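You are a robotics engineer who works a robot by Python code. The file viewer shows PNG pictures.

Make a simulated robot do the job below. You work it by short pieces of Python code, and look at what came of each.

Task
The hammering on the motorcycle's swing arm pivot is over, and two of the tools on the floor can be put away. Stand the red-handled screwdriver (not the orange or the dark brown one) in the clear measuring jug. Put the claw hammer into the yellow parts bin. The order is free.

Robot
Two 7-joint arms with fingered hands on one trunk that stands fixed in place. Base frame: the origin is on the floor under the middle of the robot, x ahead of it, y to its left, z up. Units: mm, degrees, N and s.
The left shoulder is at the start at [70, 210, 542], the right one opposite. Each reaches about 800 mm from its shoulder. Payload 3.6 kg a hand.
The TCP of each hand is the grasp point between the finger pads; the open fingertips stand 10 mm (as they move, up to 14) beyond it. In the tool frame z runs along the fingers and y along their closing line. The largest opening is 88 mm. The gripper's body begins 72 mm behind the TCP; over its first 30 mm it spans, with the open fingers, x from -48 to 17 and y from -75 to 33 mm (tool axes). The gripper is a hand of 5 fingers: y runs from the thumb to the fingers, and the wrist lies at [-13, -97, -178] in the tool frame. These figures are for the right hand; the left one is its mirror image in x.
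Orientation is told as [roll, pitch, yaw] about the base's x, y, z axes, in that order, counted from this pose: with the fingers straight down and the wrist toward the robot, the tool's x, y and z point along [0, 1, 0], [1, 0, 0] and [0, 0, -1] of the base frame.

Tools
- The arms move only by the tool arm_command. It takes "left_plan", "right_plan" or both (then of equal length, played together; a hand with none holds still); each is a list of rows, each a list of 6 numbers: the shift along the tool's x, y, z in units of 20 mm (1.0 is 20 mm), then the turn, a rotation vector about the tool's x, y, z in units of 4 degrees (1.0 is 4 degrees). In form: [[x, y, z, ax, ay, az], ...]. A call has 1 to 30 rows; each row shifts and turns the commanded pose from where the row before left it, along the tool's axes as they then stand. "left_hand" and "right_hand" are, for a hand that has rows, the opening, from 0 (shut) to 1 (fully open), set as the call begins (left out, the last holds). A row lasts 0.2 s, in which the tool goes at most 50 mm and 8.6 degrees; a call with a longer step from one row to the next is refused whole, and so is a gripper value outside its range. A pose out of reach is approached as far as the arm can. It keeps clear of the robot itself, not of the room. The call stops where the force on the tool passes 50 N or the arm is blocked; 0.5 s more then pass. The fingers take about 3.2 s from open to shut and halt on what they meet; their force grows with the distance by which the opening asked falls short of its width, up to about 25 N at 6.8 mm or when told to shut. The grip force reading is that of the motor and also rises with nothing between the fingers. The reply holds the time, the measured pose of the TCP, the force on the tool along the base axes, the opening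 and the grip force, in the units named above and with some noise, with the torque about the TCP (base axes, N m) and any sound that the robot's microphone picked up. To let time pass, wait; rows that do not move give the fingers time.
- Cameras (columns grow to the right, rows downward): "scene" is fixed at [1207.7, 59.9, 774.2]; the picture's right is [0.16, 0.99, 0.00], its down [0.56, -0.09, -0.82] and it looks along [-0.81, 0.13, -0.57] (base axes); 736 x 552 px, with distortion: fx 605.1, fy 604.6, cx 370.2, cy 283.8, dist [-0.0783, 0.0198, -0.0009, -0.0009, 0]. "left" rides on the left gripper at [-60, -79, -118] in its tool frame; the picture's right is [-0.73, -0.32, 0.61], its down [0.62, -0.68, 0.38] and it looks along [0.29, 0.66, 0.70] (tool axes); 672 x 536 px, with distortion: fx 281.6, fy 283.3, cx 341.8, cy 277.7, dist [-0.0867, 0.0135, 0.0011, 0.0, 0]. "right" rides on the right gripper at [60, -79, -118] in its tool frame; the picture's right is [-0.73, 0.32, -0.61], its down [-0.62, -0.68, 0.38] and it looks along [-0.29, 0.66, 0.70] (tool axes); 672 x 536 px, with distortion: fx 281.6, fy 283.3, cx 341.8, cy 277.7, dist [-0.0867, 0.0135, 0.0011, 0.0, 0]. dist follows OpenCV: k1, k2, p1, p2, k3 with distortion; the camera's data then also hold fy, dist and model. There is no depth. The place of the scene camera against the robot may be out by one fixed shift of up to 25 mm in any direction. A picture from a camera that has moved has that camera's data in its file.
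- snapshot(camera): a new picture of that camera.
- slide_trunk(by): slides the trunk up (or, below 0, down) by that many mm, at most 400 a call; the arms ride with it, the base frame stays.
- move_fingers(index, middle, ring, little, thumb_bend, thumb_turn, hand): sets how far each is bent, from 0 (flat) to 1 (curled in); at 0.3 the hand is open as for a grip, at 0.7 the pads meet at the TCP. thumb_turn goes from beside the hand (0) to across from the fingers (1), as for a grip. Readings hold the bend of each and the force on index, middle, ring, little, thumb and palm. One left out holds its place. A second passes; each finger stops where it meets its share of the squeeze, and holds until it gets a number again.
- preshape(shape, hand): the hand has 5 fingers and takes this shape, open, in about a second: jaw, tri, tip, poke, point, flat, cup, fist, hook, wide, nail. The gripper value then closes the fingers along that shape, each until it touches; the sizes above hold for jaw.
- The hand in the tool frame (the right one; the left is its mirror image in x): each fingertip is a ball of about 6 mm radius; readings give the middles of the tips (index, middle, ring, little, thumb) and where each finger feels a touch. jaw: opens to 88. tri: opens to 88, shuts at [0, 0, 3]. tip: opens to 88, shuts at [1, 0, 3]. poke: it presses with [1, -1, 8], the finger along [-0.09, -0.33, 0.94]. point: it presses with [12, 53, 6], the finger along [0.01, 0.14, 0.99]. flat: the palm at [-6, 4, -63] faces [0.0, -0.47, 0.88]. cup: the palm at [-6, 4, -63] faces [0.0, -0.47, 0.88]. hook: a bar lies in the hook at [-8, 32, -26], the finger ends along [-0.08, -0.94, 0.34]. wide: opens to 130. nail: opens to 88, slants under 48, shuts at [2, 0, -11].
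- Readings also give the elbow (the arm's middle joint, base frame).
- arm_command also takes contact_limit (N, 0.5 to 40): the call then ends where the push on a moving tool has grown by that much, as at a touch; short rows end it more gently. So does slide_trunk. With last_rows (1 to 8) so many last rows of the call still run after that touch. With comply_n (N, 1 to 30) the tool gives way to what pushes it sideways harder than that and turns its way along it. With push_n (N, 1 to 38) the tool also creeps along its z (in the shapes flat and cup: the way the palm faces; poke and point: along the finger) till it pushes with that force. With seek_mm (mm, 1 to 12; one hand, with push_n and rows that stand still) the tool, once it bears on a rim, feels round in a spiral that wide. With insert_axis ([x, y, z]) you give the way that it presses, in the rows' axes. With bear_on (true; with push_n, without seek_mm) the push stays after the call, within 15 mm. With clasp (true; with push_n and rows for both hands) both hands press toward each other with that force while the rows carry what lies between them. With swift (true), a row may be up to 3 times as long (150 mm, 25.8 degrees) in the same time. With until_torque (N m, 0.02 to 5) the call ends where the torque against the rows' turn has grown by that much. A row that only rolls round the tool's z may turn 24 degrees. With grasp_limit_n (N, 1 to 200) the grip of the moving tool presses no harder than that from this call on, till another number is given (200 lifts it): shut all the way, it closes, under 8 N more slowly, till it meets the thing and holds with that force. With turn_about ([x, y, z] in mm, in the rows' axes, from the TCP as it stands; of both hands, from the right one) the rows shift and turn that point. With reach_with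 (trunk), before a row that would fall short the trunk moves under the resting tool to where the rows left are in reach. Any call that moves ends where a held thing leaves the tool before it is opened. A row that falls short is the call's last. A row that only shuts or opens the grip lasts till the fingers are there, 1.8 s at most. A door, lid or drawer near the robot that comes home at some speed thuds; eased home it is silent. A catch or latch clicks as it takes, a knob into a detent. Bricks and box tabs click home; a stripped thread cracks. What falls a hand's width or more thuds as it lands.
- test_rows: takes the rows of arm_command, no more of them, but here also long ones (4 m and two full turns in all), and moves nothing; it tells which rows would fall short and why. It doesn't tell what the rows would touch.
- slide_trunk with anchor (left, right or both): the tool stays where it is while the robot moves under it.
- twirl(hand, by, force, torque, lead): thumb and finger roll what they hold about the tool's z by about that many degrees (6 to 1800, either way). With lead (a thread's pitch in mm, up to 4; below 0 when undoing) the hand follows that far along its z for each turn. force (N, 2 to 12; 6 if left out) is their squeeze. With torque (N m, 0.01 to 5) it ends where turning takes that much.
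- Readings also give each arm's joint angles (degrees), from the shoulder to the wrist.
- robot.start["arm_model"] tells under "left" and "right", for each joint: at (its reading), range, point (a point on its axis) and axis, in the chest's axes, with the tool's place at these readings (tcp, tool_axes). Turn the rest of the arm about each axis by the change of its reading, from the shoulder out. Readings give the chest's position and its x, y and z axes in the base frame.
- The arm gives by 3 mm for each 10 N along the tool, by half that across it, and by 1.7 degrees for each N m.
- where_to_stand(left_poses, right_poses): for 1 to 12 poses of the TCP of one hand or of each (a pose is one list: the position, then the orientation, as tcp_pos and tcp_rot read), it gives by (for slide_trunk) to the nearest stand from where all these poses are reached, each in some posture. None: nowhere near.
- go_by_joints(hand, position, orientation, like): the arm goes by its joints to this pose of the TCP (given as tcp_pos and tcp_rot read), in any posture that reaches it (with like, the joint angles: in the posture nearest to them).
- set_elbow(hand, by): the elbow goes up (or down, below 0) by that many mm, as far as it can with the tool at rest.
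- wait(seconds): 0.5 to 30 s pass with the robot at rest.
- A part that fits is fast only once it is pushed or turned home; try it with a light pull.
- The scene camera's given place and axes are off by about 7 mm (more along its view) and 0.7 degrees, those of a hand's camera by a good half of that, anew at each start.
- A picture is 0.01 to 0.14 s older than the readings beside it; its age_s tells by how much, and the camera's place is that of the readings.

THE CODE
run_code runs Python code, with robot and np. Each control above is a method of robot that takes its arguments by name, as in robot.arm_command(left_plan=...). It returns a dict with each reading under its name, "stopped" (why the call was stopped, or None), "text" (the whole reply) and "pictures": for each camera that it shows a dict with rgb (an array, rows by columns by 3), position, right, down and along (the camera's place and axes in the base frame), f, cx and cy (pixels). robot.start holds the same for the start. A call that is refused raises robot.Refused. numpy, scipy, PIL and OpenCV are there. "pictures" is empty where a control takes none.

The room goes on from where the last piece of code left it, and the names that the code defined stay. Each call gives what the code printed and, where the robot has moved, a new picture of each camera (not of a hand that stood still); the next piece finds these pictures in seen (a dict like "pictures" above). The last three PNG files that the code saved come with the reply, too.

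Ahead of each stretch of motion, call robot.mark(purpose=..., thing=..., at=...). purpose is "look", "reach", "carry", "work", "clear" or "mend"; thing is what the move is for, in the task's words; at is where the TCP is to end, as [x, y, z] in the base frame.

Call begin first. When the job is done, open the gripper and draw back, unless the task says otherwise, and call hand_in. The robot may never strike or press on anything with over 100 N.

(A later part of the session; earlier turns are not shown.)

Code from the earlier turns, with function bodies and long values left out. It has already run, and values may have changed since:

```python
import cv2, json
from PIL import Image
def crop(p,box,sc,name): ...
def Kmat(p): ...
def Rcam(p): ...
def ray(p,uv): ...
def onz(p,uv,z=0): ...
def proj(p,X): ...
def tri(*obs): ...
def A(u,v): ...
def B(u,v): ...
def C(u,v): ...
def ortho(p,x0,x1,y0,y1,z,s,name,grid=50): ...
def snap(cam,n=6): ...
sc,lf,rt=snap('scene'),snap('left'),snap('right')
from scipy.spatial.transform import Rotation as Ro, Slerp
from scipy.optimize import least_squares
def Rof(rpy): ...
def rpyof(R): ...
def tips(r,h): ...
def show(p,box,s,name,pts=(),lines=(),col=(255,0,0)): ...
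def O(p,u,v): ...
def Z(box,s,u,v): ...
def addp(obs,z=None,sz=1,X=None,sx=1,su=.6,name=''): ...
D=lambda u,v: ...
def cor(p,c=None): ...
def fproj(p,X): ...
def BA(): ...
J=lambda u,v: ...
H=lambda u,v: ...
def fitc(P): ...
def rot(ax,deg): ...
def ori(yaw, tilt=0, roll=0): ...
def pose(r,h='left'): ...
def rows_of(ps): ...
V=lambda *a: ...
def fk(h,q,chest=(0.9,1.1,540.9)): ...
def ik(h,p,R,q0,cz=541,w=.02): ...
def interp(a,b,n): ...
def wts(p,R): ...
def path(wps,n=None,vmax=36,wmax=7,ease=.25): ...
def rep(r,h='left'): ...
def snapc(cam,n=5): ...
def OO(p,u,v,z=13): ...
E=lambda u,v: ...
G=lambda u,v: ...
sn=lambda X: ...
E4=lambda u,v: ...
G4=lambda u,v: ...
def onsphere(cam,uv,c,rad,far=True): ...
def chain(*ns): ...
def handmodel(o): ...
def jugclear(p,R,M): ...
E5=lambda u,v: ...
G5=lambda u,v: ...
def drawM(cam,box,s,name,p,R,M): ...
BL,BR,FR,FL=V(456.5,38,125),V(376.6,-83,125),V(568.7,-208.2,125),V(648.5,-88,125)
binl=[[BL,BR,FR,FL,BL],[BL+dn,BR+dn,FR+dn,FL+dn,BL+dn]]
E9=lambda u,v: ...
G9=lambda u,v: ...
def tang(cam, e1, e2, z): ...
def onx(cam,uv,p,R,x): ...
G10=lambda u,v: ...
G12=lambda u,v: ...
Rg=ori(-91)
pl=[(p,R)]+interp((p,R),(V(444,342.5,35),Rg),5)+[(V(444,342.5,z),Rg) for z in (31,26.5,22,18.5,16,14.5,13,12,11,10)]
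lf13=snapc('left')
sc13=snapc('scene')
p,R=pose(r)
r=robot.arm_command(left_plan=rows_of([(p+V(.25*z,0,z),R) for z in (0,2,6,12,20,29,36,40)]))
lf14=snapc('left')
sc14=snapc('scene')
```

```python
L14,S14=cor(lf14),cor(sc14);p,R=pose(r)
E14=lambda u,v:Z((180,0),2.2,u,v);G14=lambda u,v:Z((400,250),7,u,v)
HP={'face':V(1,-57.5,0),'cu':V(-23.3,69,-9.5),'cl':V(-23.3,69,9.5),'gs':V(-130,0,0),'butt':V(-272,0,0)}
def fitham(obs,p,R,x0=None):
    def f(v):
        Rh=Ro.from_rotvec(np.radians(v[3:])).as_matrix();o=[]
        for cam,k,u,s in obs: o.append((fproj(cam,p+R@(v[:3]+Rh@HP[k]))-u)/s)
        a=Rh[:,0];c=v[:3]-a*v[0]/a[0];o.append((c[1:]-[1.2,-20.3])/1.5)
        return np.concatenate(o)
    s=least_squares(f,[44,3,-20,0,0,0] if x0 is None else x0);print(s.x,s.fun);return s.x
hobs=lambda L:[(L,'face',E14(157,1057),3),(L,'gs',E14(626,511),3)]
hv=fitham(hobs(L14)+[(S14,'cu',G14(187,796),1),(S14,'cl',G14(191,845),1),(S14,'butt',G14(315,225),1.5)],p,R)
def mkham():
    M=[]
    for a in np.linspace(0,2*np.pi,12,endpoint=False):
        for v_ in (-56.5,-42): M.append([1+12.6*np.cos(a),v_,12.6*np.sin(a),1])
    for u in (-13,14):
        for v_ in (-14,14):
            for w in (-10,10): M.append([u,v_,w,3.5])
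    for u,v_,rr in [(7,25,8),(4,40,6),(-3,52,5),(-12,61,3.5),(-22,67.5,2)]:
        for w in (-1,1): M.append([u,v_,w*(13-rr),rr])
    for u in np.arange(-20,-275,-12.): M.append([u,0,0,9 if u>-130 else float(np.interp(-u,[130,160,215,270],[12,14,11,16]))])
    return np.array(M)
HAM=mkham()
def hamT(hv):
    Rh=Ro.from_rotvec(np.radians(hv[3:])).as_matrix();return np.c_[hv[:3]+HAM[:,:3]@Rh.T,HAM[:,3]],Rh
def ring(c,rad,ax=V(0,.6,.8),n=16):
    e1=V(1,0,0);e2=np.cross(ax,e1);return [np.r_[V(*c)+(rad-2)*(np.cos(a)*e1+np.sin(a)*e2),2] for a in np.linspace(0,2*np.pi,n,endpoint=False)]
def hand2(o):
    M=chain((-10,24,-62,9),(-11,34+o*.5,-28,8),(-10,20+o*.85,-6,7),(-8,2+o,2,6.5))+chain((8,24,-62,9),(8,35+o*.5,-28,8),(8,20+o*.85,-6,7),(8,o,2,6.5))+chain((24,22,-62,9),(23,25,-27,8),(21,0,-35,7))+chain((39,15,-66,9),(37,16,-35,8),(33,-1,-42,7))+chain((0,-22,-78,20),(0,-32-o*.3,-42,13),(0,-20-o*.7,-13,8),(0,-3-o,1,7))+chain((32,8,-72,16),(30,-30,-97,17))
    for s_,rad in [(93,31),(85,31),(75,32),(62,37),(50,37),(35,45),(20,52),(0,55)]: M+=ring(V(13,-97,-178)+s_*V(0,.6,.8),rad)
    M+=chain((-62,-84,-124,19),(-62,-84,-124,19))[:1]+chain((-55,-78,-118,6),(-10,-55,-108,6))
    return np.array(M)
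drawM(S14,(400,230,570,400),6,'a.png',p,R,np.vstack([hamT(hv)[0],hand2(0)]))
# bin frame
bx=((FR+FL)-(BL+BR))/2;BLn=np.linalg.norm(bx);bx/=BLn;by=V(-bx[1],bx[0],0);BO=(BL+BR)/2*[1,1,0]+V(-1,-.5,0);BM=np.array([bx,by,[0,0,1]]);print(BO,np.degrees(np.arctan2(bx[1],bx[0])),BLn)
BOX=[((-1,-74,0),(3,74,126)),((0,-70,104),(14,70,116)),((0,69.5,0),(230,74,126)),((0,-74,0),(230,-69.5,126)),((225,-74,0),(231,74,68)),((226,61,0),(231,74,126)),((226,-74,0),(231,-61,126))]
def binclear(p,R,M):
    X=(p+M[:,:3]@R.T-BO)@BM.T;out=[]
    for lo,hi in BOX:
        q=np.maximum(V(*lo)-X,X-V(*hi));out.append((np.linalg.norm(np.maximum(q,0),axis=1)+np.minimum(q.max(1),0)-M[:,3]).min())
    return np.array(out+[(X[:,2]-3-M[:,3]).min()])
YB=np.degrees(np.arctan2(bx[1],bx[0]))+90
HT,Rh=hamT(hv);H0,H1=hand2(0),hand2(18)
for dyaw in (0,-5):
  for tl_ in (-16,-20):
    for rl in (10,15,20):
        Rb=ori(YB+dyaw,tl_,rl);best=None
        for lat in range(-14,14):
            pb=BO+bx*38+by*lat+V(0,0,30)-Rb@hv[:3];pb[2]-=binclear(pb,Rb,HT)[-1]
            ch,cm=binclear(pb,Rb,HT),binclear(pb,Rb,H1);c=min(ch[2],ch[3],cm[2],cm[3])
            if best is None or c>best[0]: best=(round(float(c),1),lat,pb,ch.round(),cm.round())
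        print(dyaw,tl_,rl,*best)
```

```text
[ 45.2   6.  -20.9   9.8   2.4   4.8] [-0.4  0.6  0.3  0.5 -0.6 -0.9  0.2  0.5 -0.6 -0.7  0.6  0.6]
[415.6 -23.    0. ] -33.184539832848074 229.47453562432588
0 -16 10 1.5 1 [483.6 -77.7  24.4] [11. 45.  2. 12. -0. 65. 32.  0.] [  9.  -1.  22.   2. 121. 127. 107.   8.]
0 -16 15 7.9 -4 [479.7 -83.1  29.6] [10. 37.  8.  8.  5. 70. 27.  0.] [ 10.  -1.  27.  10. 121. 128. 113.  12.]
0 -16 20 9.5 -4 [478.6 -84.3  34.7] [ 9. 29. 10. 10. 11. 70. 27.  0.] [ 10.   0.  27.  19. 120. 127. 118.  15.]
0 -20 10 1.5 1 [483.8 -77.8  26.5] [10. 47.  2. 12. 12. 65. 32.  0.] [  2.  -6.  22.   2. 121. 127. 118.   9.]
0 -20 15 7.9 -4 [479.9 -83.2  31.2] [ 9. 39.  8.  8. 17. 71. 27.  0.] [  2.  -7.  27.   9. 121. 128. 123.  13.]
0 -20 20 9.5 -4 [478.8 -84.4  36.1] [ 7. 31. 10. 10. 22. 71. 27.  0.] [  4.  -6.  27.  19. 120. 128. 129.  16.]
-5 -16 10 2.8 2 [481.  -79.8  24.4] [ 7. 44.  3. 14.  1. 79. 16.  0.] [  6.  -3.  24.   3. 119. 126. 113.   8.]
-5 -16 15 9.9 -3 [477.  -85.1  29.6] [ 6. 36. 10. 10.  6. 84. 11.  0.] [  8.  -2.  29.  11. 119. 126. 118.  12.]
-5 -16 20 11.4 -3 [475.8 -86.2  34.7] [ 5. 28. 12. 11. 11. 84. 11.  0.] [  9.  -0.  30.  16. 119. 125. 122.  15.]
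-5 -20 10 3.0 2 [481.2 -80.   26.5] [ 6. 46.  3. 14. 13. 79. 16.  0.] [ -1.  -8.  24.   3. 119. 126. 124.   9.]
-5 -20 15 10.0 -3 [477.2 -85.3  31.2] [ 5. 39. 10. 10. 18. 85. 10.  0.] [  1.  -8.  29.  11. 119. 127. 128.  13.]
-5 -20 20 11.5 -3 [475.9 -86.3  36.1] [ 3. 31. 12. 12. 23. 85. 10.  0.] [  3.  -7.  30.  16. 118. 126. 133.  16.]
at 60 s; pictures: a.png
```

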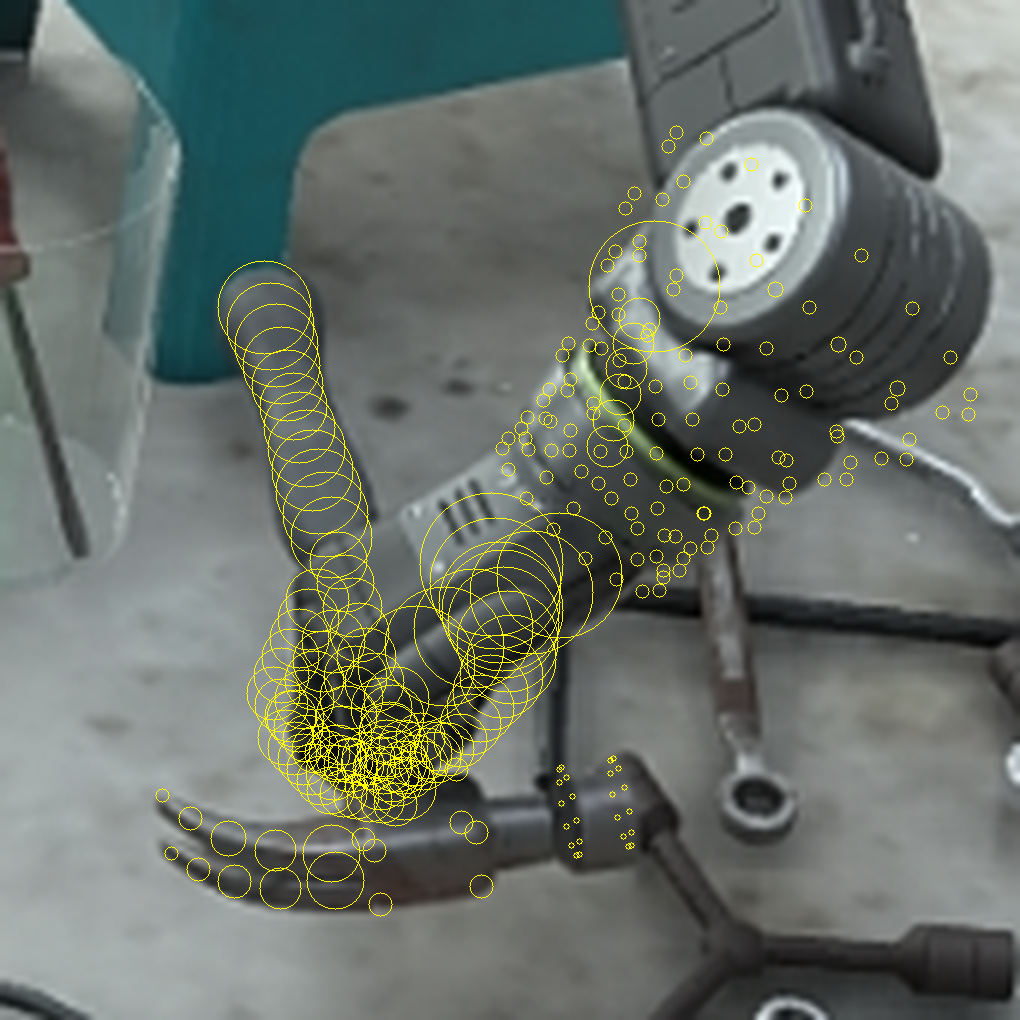

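```python
Rb=ori(YB-4,-13,15);pb=BO+bx*46+by*-3.5+V(0,0,30)-Rb@hv[:3];pb[2]-=binclear(pb,Rb,HT)[-1];print(pb)
for dz in (-8,0,20,50,80,100,120,140): print(dz,binclear(pb+V(0,0,dz),Rb,HT).round(),binclear(pb+V(0,0,dz),Rb,H1).round())
ph=pb+V(0,0,142)
pl=path([pose(r),(V(482,335,150),ori(-89)),(V(505,270,195),ori(-62,-2,2)),(V(510,130,200),ori(-10,-7,8)),(V(497,0,190),ori(35,-11,13)),(ph,Rb)],vmax=32,wmax=7.5,ease=.15,n=30)
def others(p,R,M):
    X=p+M[:,:3]@R.T
    q=np.maximum(V(-300,-220,0)-X,X-V(240,220,258));base=(np.linalg.norm(np.maximum(q,0),axis=1)-M[:,3]).min()
    return [jugclear(p,R,M).min(),base,(np.linalg.norm(X-V(628,450,306),axis=1)-M[:,3]-15).min(),binclear(p,R,M)[:-1].min()]
print(np.array([others(p,R,np.vstack([HT,H0])) for p,R in pl]).min(0))
L=rows_of(pl);print([round(float(np.linalg.norm(x[:3])*20)) for x in L],[round(float(np.linalg.norm(x[3:])*4),1) for x in L])
print(robot.test_rows(left_plan=L)['text'])
print(robot.test_rows(left_plan=rows_of(pl[::2]+[(pb+V(0,0,z),Rb) for z in (100,60,20,-8,100,160)]))['text'])
```

```text
[483.8 -89.2  28.6]
-8 [ 16.  44.  10.   9. -12.  80.  15.  -8.] [ 19.  10.  29.   6. 112. 118.  98.   3.]
0 [16. 37. 10.  9. -4. 80. 15.  0.] [ 21.  11.  29.  10. 112. 118. 102.  11.]
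20 [16. 19. 10.  9. 15. 80. 15. 20.] [ 24.  16.  29.  14. 112. 118. 112.  31.]
50 [16.  5. 10.  9. 44. 80. 15. 50.] [ 31.  24.  29.  14. 112. 118. 130.  61.]
80 [18. 13. 10. 10. 72. 83. 29. 80.] [ 40.  33.  29.  16. 118. 118. 130.  91.]
100 [ 24.  18.  10.  23.  92.  90.  44. 100.] [ 47.  43.  32.  24. 126. 119. 130. 111.]
120 [ 33.  29.  19.  42. 111. 100.  62. 120.] [ 58.  58.  44.  34. 136. 122. 131. 131.]
140 [ 44.  45.  26.  59. 131. 113.  80. 140.] [ 72.  75.  57.  49. 148. 127. 135. 151.]
[15.  30.  69.2 24.2]
[3, 10, 16, 22, 29, 28, 26, 20, 18, 17, 17, 17, 18, 18, 18, 18, 19, 19, 18, 18, 18, 19, 20, 23, 27, 29, 22, 16, 10, 3] [0.0, 0.0, 0.1, 0.3, 0.7, 1.6, 6.2, 6.7, 6.7, 6.7, 6.7, 6.7, 6.7, 6.7, 6.7, 6.7, 6.7, 6.7, 6.7, 6.7, 6.7, 6.7, 6.7, 6.7, 6.7, 5.8, 4.0, 2.7, 1.6, 0.5]
every row is in reach
left fingertips at the last pose, as now bent (base frame): [[492.0, -93.0, 171.0], [476.0, -87.0, 173.0], [466.0, -61.0, 220.0], [457.0, -54.0, 221.0], [483.0, -91.0, 173.0]]
every row is in reach
left fingertips at the last pose, as now bent (base frame): [[492.0, -92.0, 189.0], [476.0, -87.0, 191.0], [466.0, -60.0, 237.0], [457.0, -54.0, 239.0], [483.0, -91.0, 190.0]]
at 60 s; pictures: scene
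```

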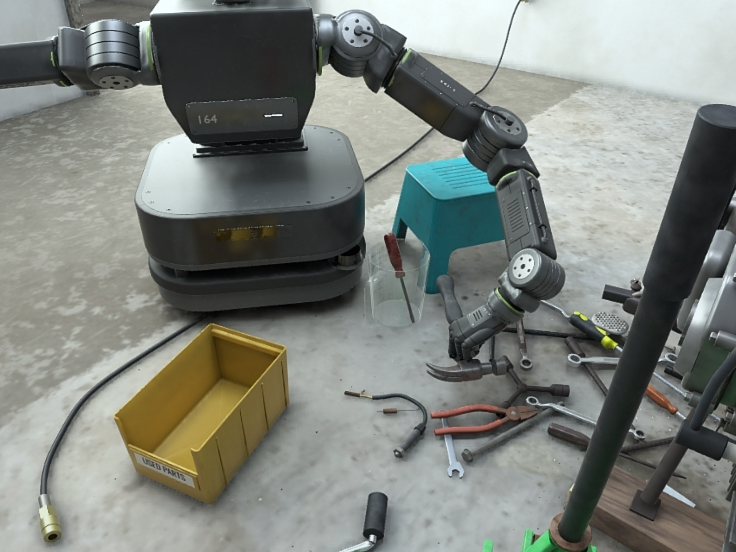

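```python
robot.mark(purpose='carry',thing='claw hammer',at=pb.round().tolist())
pl=path([pose(r),(V(484,344,150),ori(-90.5)),(V(507,275,197),ori(-63,-2,2)),(V(512,130,200),ori(-10,-7,8)),(V(498,0,190),ori(35,-11,13)),(ph,Rb)],vmax=32,wmax=7.5,ease=.15,n=30)
print(np.array([others(p,R,np.vstack([HT,H0])) for p,R in pl]).min(0))
L=rows_of(pl);t=robot.test_rows(left_plan=L);print(t['text'])
if t['text'].startswith('every'):
    r=robot.arm_command(left_plan=L);rep(r)
    lf15=snapc('left');sc15=snapc('scene');rt15=snapc('right');p,R=pose(r)
    drawM(cor(sc15),(90,200,330,520),3.5,'a.png',p,R,HT)
    drawM(cor(rt15),(0,20,320,290),3.5,'b.png',p,R,HT)
    show(cor(lf15),(0,0,672,536),2,'c.png',[p+R@(hv[:3]+Rh@HP[k]) for k in ('face','gs')],binl)
```

```text
[24.6 32.7 63.9 24.1]
every row is in reach
left fingertips at the last pose, as now bent (base frame): [[492.0, -93.0, 171.0], [476.0, -87.0, 173.0], [466.0, -61.0, 219.0], [457.0, -54.0, 221.0], [483.0, -92.0, 172.0]]
t 65.9 stopped None
  tcp_pos [485.0, -88.5, 172.5]
  tcp_rot [-12.9, 14.8, 49.4]
  force [0.3, 0.1, -6.1]
  ft_torque [0.02, 0.07, -0.01]
  gripper_width 1.1
  gripper_force 24.7
  finger forces [12.4, 4.4, 4.7, 0.1, 11.5, 0.1]
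  fingertips [[-6.9, 1.7, 2.0], [7.7, -5.1, -3.2], [20.3, -3.3, -55.7], [30.8, -4.5, -58.5], [0.3, -3.4, 0.3]]
  joint angles [87.9, -1.3, -112.3, 86.9, 65.5, -78.9, 151.0]
  elbow [373.9, 177.0, 472.9]
  * left_touch [[-7.5, 7.6, -14.0], [7.6, 8.6, -13.5], [25.2, 4.0, -30.9], None, [-1.5, -6.9, -16.6]]
  * left joints allow a turn about the tool's z of [220.0, -80.0]
  chest [1.7, -0.4, 497.1]
at 66 s; pictures: scene, left, a.png, b.png, c.png
```

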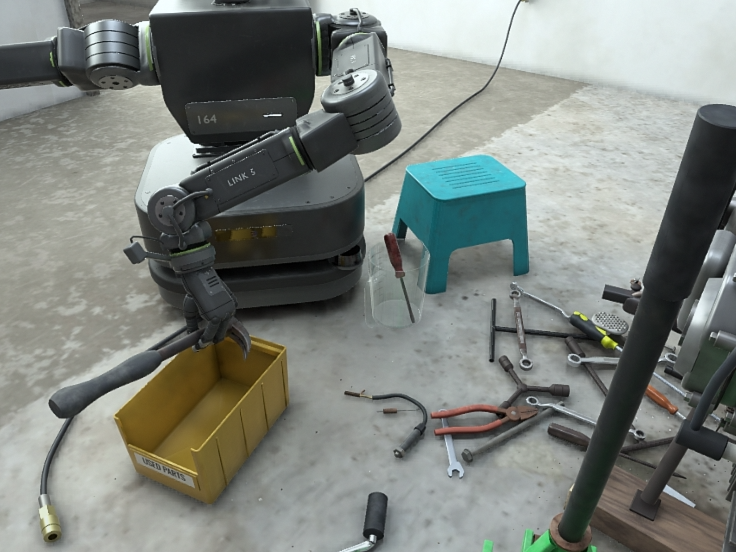

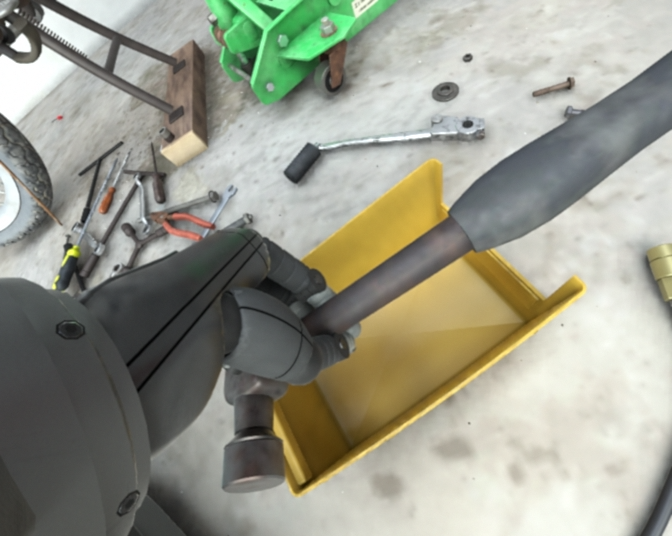

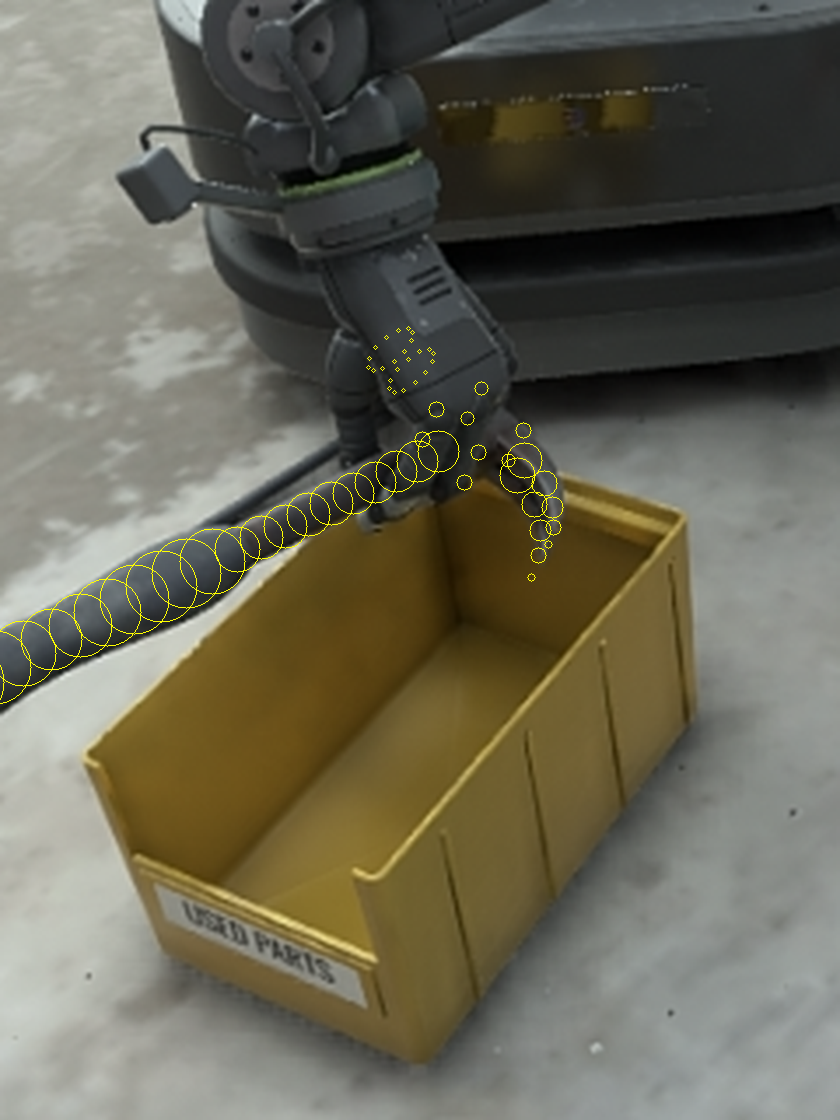

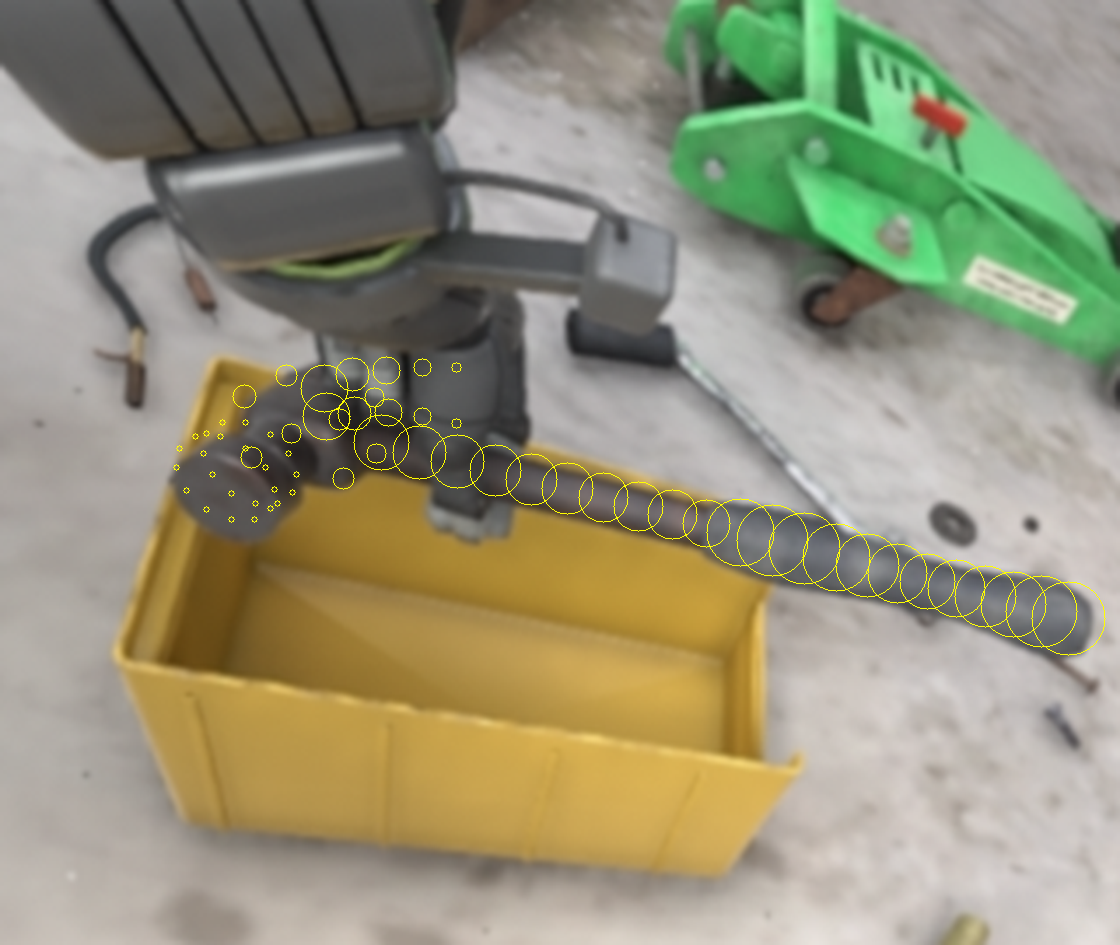

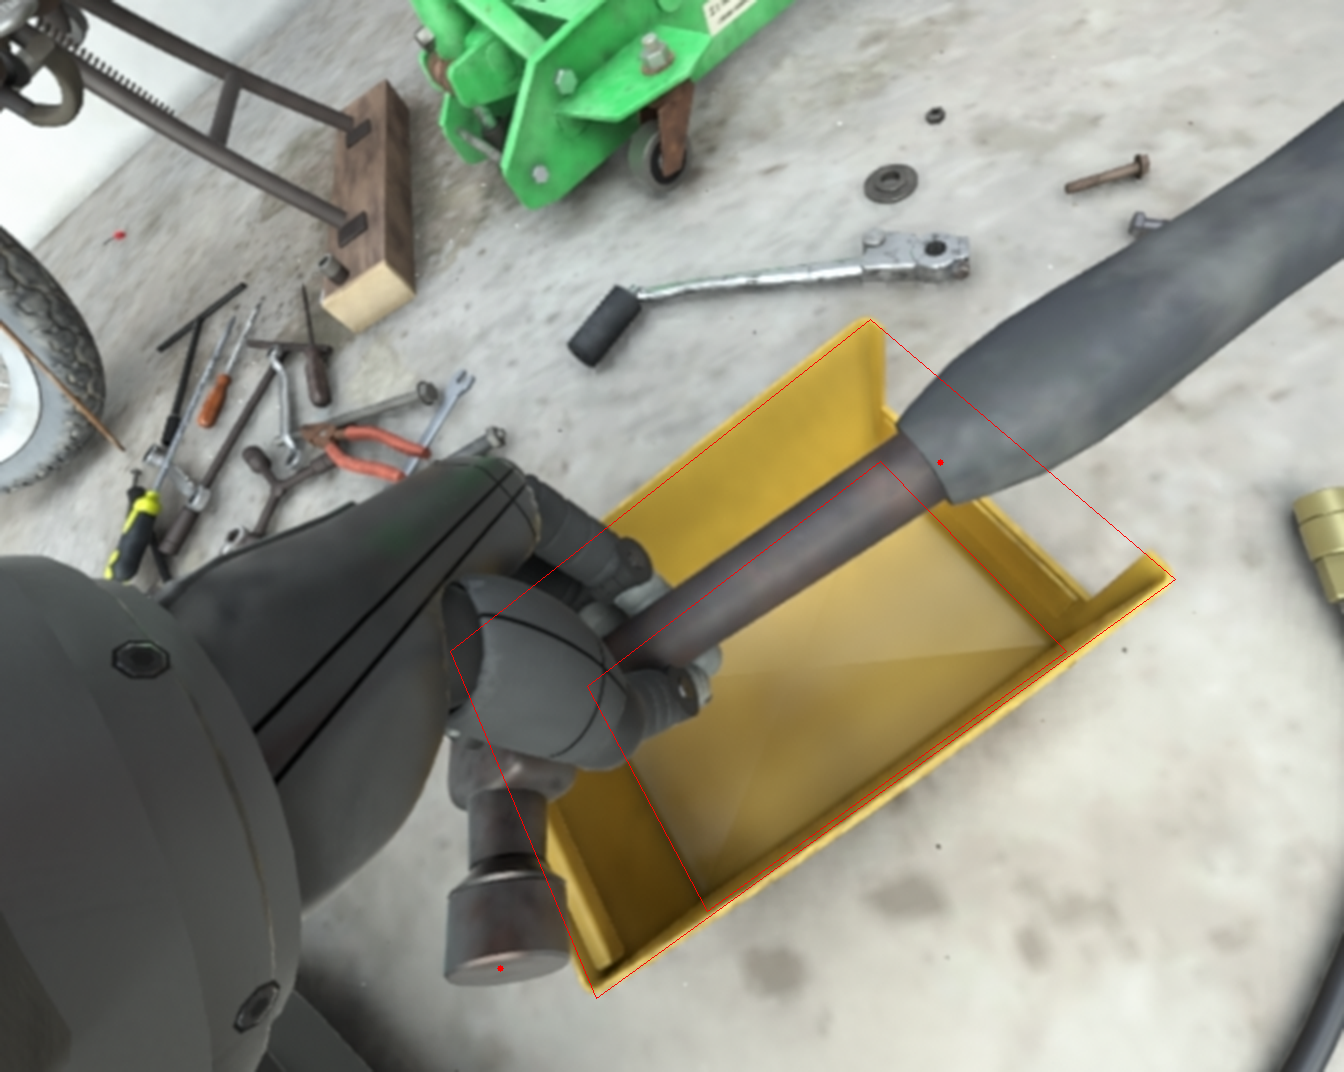

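```python
p,R=pose(r);L15,S15,R15=cor(lf15),cor(sc15),cor(rt15)
hv=fitham([(L15,'face',H(507,969),3),(L15,'gs',H(924,465),5),(R15,'face',Z((0,20),3.5,226,497),1.5),(R15,'butt',Z((0,20),3.5,1055,618),1.5),(S15,'butt',(64,403),1.5),(S15,'cl',Z((90,200),3.5,541,570),2)],p,R,hv)
HT,Rh=hamT(hv)
Rb=ori(YB-4,-13,16);pb=BO+bx*44+by*-2.5+V(0,0,30)-Rb@hv[:3];pb[2]-=binclear(pb,Rb,HT)[-1];print(pb)
for dz in (-6,0,20,50,80,100): print(dz,binclear(pb+V(0,0,dz),Rb,HT).round(),binclear(pb+V(0,0,dz),Rb,H1).round())
ok=min(binclear(pb+V(0,0,dz),Rb,np.vstack([HT,H0])).min() for dz in range(25,140,5))
print(ok)
if ok>3:
    r=robot.arm_command(left_plan=rows_of(path([(p,R),(pb+V(0,0,110),Rb),(pb+V(0,0,25),Rb)],vmax=14)));rep(r)
    if r['stopped'] is None and r['left_force'][2]<-4.5:
        r=robot.arm_command(left_plan=rows_of(interp(pose(r),pose(r),1)+interp(pose(r),(pb+V(0,0,-7),Rb),11)),contact_limit=5);rep(r)
    lf16=snapc('left');sc16=snapc('scene');rt16=snapc('right');p,R=pose(r)
    show(cor(sc16),(60,260,320,520),4,'a.png',[],binl[:1])
    crop(rt16,(0,40,320,290),3.5,'b.png')
```

```text
[ 47.4   6.3 -21.5   4.5   2.5   4.5] [ 0.7  0.3  0.5  0.1 -1.3 -0.7  1.3 -0.2 -0.2  0.5  0.3 -0.5  0.8  0.5]
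[483.9 -89.2  24.8]
-6 [ 14.  49.   7.   9. -13.  78.  16.  -6.] [ 18.  10.  29.   8. 111. 118.  98.   1.]
0 [14. 43.  7.  9. -9. 78. 16.  0.] [ 21.  10.  29.  11. 111. 118. 100.   7.]
20 [14. 25.  7.  9. 11. 78. 16. 20.] [ 23.  15.  29.  15. 111. 118. 110.  27.]
50 [14.  4.  7.  9. 39. 78. 16. 50.] [ 31.  22.  29.  15. 112. 118. 129.  57.]
80 [15.  9.  7.  9. 68. 81. 26. 80.] [ 39.  32.  29.  16. 117. 118. 130.  87.]
100 [ 22.  14.   7.  16.  87.  87.  41. 100.] [ 45.  40.  31.  22. 124. 119. 130. 107.]
3.4945519239809997
t 68.9 stopped None
  tcp_pos [485.2, -90.0, 47.8]
  tcp_rot [-13.8, 15.3, 49.2]
  force [0.0, 0.1, -5.9]
  ft_torque [0.02, 0.06, 0.01]
  gripper_width 1.1
  gripper_force 25.1
  finger forces [12.3, 4.4, 4.6, 0.1, 11.6, 0.0]
  fingertips [[-6.9, 1.7, 2.0], [7.7, -5.1, -3.2], [20.3, -3.3, -55.7], [30.8, -4.5, -58.5], [0.3, -3.4, 0.3]]
  joint angles [61.4, -2.0, -102.4, 70.2, 40.4, -77.7, 141.8]
  elbow [335.9, 169.5, 347.7]
  * left_touch [[-8.1, 7.9, -15.3], [8.2, 8.6, -13.4], [24.7, 5.1, -31.2], None, [-0.8, -6.3, -16.0]]
  * left joints allow a turn about the tool's z of [180.0, -50.0]
  chest [1.6, -0.4, 497.2]
t 71.6 stopped None
  tcp_pos [484.1, -90.6, 20.1]
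  tcp_rot [-14.0, 15.5, 49.1]
  force [-0.2, 0.0, -3.5]
  ft_torque [0.0, -0.02, 0.0]
  gripper_width 1.0
  gripper_force 24.7
  finger forces [8.3, 3.3, 2.4, 0.0, 11.2, 0.0]
  fingertips [[-6.8, 1.1, 1.4], [7.7, -5.1, -3.2], [20.3, -3.3, -55.7], [30.8, -4.5, -58.5], [0.3, -3.4, 0.3]]
  joint angles [54.2, -2.7, -96.8, 64.8, 32.9, -76.2, 137.5]
  elbow [316.7, 167.4, 317.1]
  * left_touch [[-7.7, 7.7, -16.3], [7.7, 7.7, -13.9], [24.9, 2.1, -34.4], None, [-1.5, -7.4, -16.9]]
  * left joints allow a turn about the tool's z of [170.0, -40.0]
  chest [1.5, -0.4, 497.5]
at 72 s; pictures: scene, left, a.png, b.png
```

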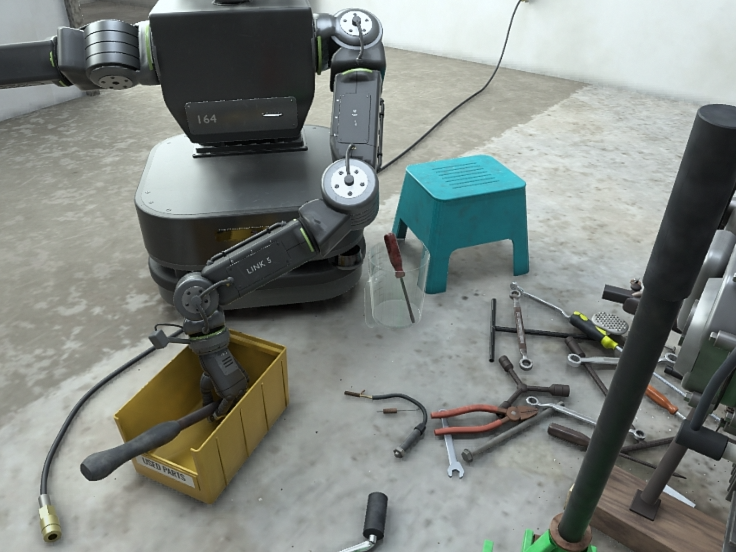

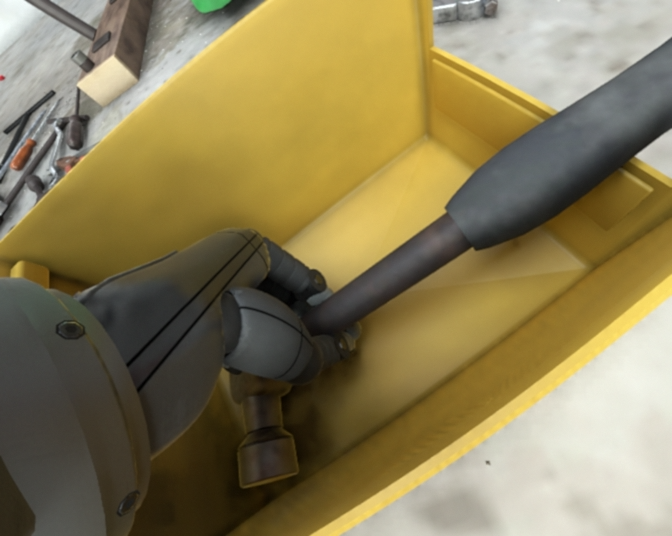

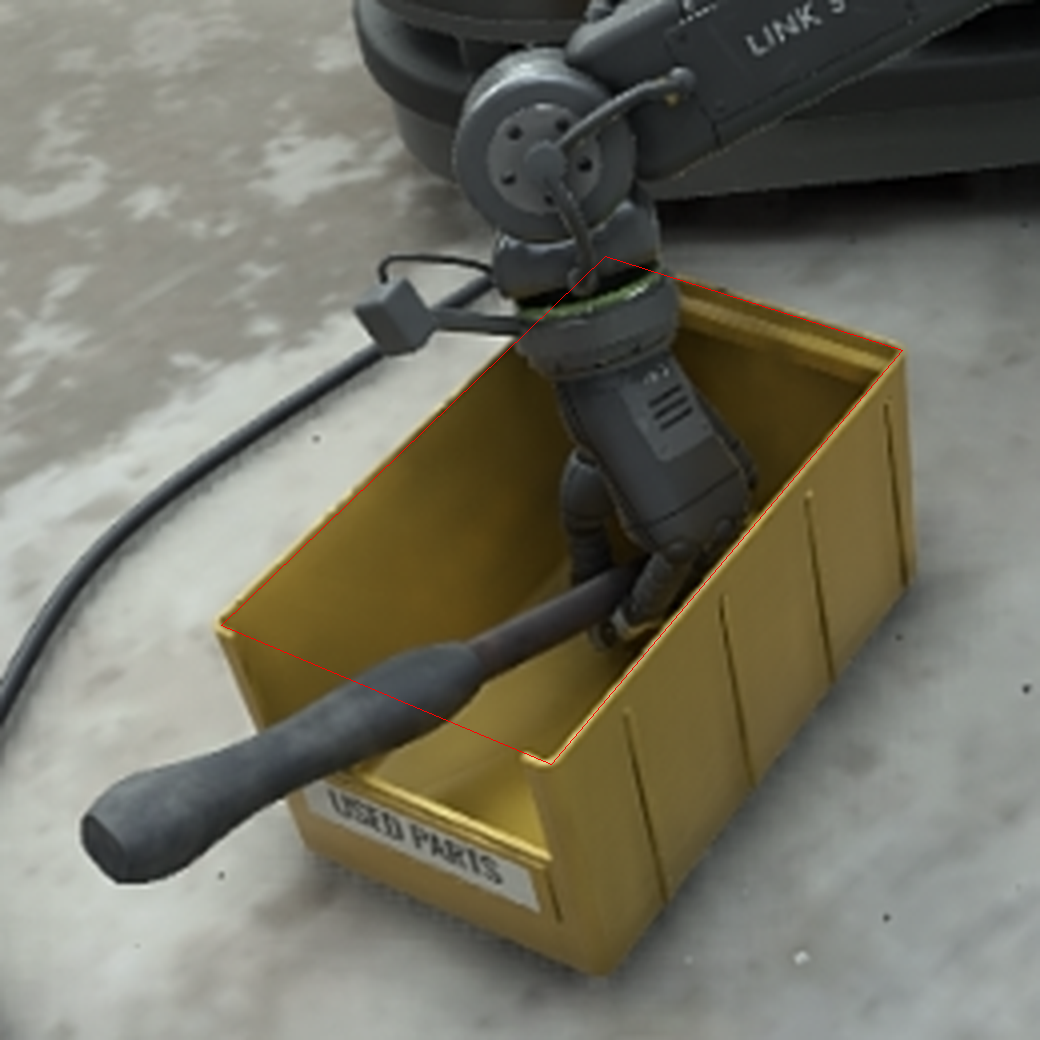

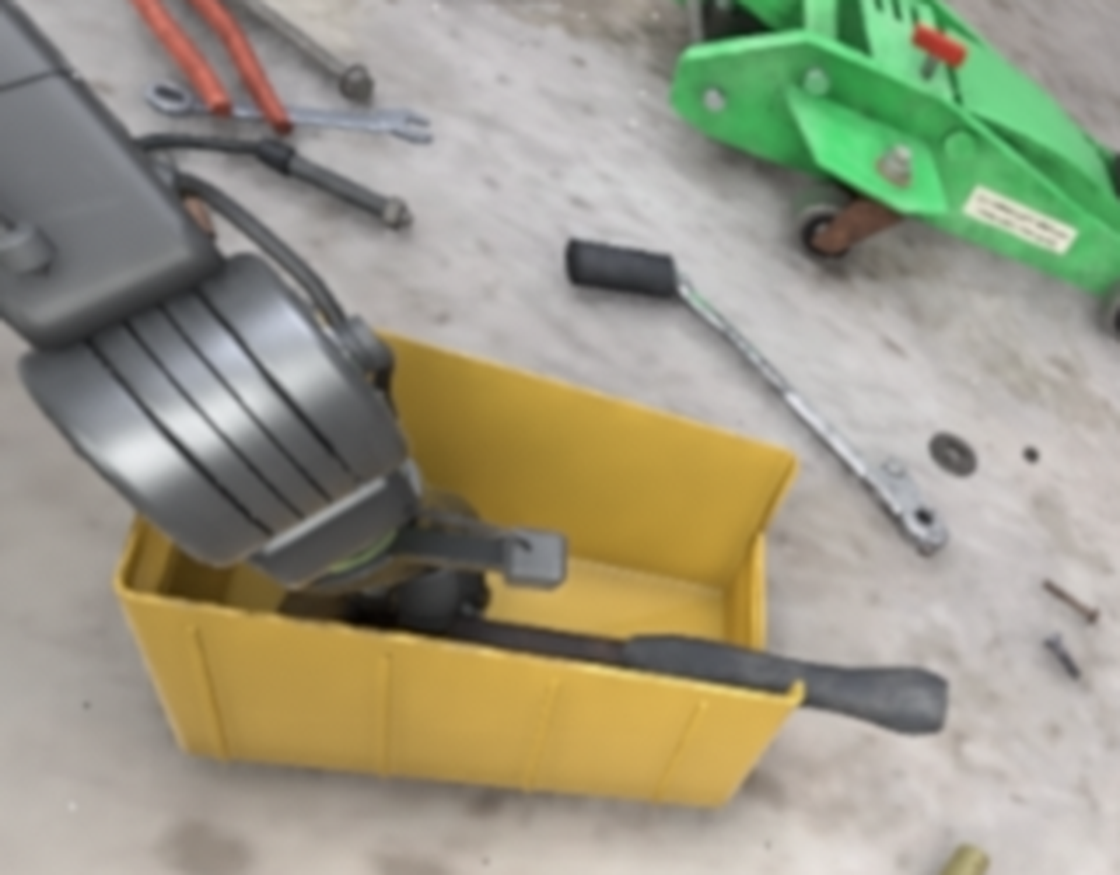

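```python
p,R=pose(r)
robot.mark(purpose='clear',thing='claw hammer',at=[480,-45,230])
r=robot.arm_command(left_plan=rows_of([(p+V(0,0,z),R) for z in (0,-1.5,-3,-3,-3,-3,-3,-3)]),left_hand=.42);rep(r)
lf17=snapc('left');sc17=snapc('scene')
show(cor(sc17),(60,260,320,520),4,'a.png',[],binl[:1]);
```

```text
t 73.5 stopped None
  tcp_pos [482.8, -90.1, 19.9]
  tcp_rot [-13.6, 15.8, 49.2]
  force [-2.2, -1.1, 7.9]
  ft_torque [0.11, -0.02, 0.01]
  gripper_width 37.2
  gripper_force 0.0
  finger forces [0.9, 6.8, 0.0, 0.0, 0.1, 0.0]
  fingertips [[-7.0, 25.6, 2.8], [7.3, 21.2, 1.2], [22.2, -4.9, -46.0], [30.6, -7.2, -52.7], [0.2, -24.9, 2.7]]
  joint angles [54.0, -3.0, -96.6, 64.2, 33.2, -76.1, 137.0]
  elbow [314.3, 163.6, 313.5]
  * left_mean force [-0.94, -1.03, 3.21]
  * left_touch [[-3.5, 27.8, 9.4], [10.4, 18.7, 8.1], None, None, None]
  * right_mean force [-0.12, 0.01, 0.13]
  * left joints allow a turn about the tool's z of [160.0, -40.0]
  chest [2.1, -1.6, 496.4]
at 74 s; pictures: scene, left, a.png
```

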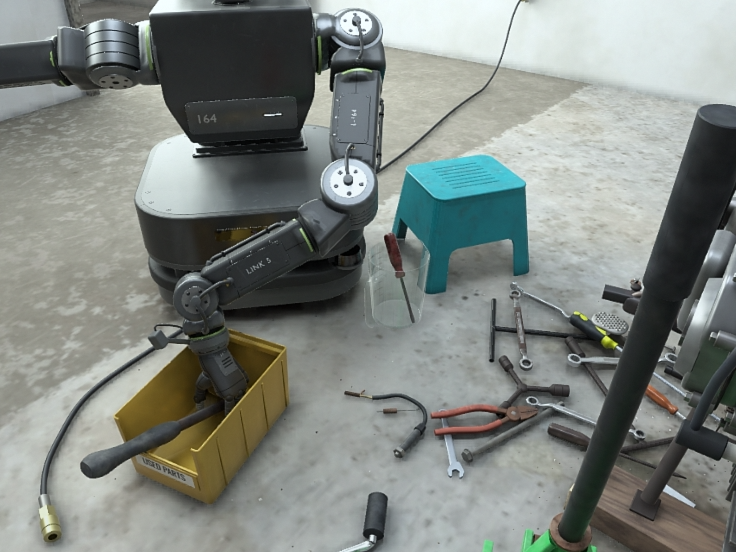

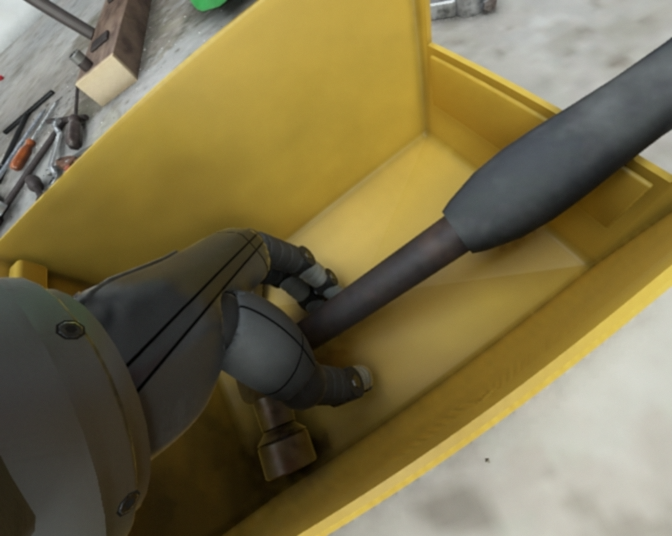

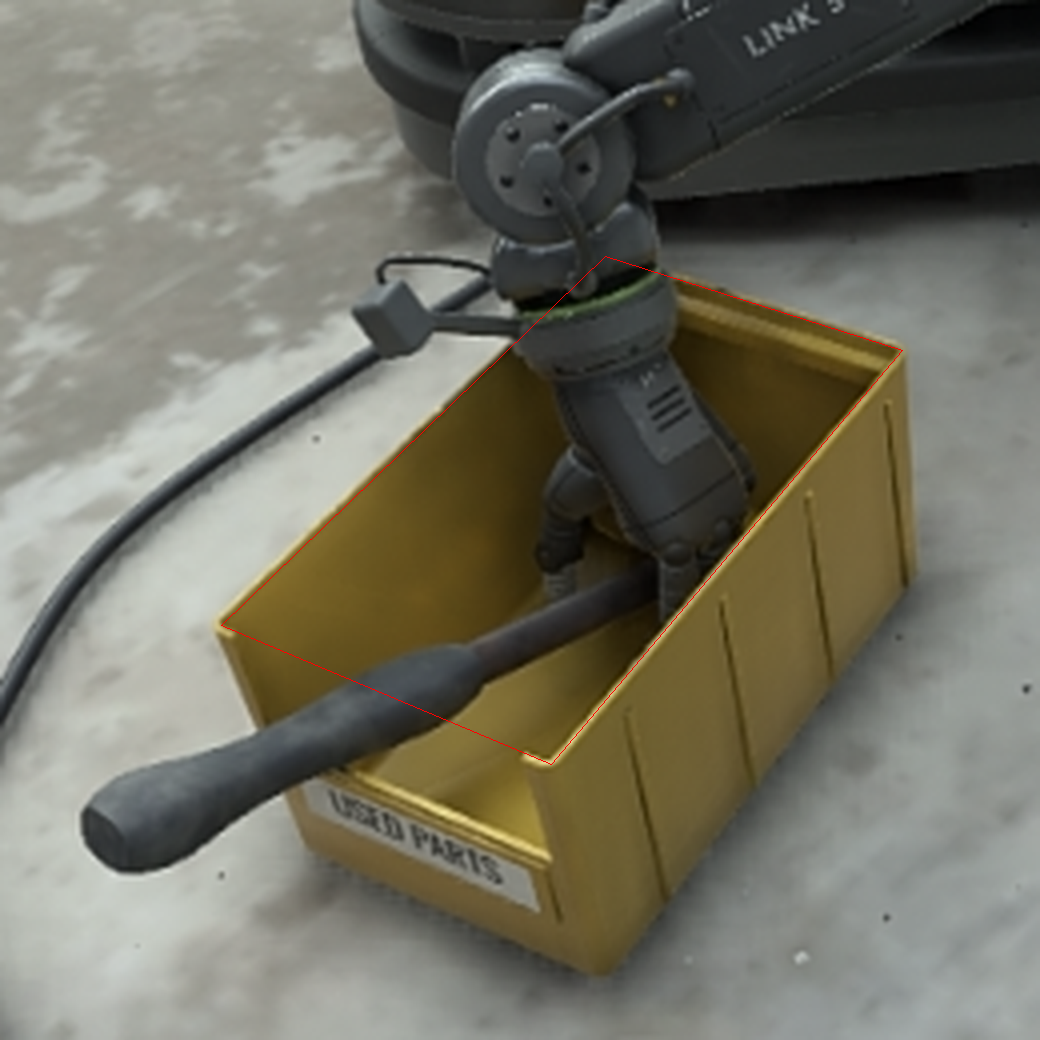

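```python
p,R=pose(r);pe=V(475,-10,260)
robot.mark(purpose='clear',thing='claw hammer',at=pe.tolist())
p1=p+V(0,0,135)+by*4+bx*3
A1=path([(p,R),(p1,R)],vmax=20,ease=.3);A2=path([(p1,R),(p1+V(0,12,50),ori(47,-10,13)),(pe,ori(28,-3,5))],vmax=24)
t=robot.test_rows(left_plan=rows_of(A1+A2[1:]));print(t['text'],min(binclear(a,b,hand2(22))[:-1].min() for a,b in A1))
if t['text'].startswith('every'):
    r=robot.arm_command(left_plan=rows_of(A1));rep(r)
    if r['stopped'] is None and abs(r['left_force'][2])<2:
        r=robot.arm_command(left_plan=rows_of(A2),left_hand=1);rep(r)
sc18=snapc('scene');rt18=snapc('right')
crop(sc18,(0,0,736,552),2,'a.png');crop(rt18,(0,60,320,290),3.5,'b.png')
df=np.abs(cv2.GaussianBlur(sc18['rgb'].astype('f'),(3,3),0)-cv2.GaussianBlur(sc['rgb'].astype('f'),(3,3),0)).max(2)
Image.fromarray(np.clip(df*4,0,255).astype(np.uint8)).resize((1104,828)).save('c.png')
```

```text
every row is in reach
left fingertips at the last pose, as now bent (base frame): [[501.0, -4.0, 251.0], [490.0, 7.0, 252.0], [462.0, 11.0, 301.0], [457.0, 19.0, 306.0], [453.0, -21.0, 256.0]] 7.4152164760398716
t 76.1 stopped None
  tcp_pos [487.2, -88.4, 152.0]
  tcp_rot [-13.6, 15.9, 49.2]
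  force [0.9, -1.5, -0.8]
  ft_torque [-0.01, 0.02, -0.01]
  gripper_width 37.2
  gripper_force 0.1
  finger forces [0.0, 0.1, 0.0, 0.0, 0.1, 0.0]
  fingertips [[-7.2, 23.2, 2.7], [7.1, 23.8, 3.1], [22.2, -4.9, -46.0], [30.6, -7.2, -52.7], [0.2, -24.9, 2.7]]
  joint angles [81.7, 0.2, -108.7, 84.7, 59.6, -79.9, 148.6]
  elbow [372.3, 184.6, 441.6]
  * left joints allow a turn about the tool's z of [210.0, -80.0]
  chest [0.4, -0.8, 495.8]
t 78.1 stopped None
  tcp_pos [476.2, -10.6, 257.8]
  tcp_rot [-3.2, 5.0, 27.8]
  force [1.3, 0.1, 0.1]
  ft_torque [0.03, 0.02, -0.03]
  gripper_width 81.8
  gripper_force 0.1
  finger forces [0.1, 0.1, 0.0, 0.1, 0.0, 0.0]
  fingertips [[-6.6, 47.2, 2.6], [6.8, 49.2, 4.2], [22.2, -4.9, -46.0], [30.6, -7.2, -52.7], [-0.4, -49.9, 1.6]]
  joint angles [112.6, 5.9, -123.2, 106.6, 74.9, -71.9, 132.4]
  elbow [361.2, 214.4, 601.5]
  * left joints allow a turn about the tool's z of [80.0, -70.0]
  chest [0.7, -1.3, 495.4]
at 79 s; pictures: scene, left, a.png, b.png, c.png
```

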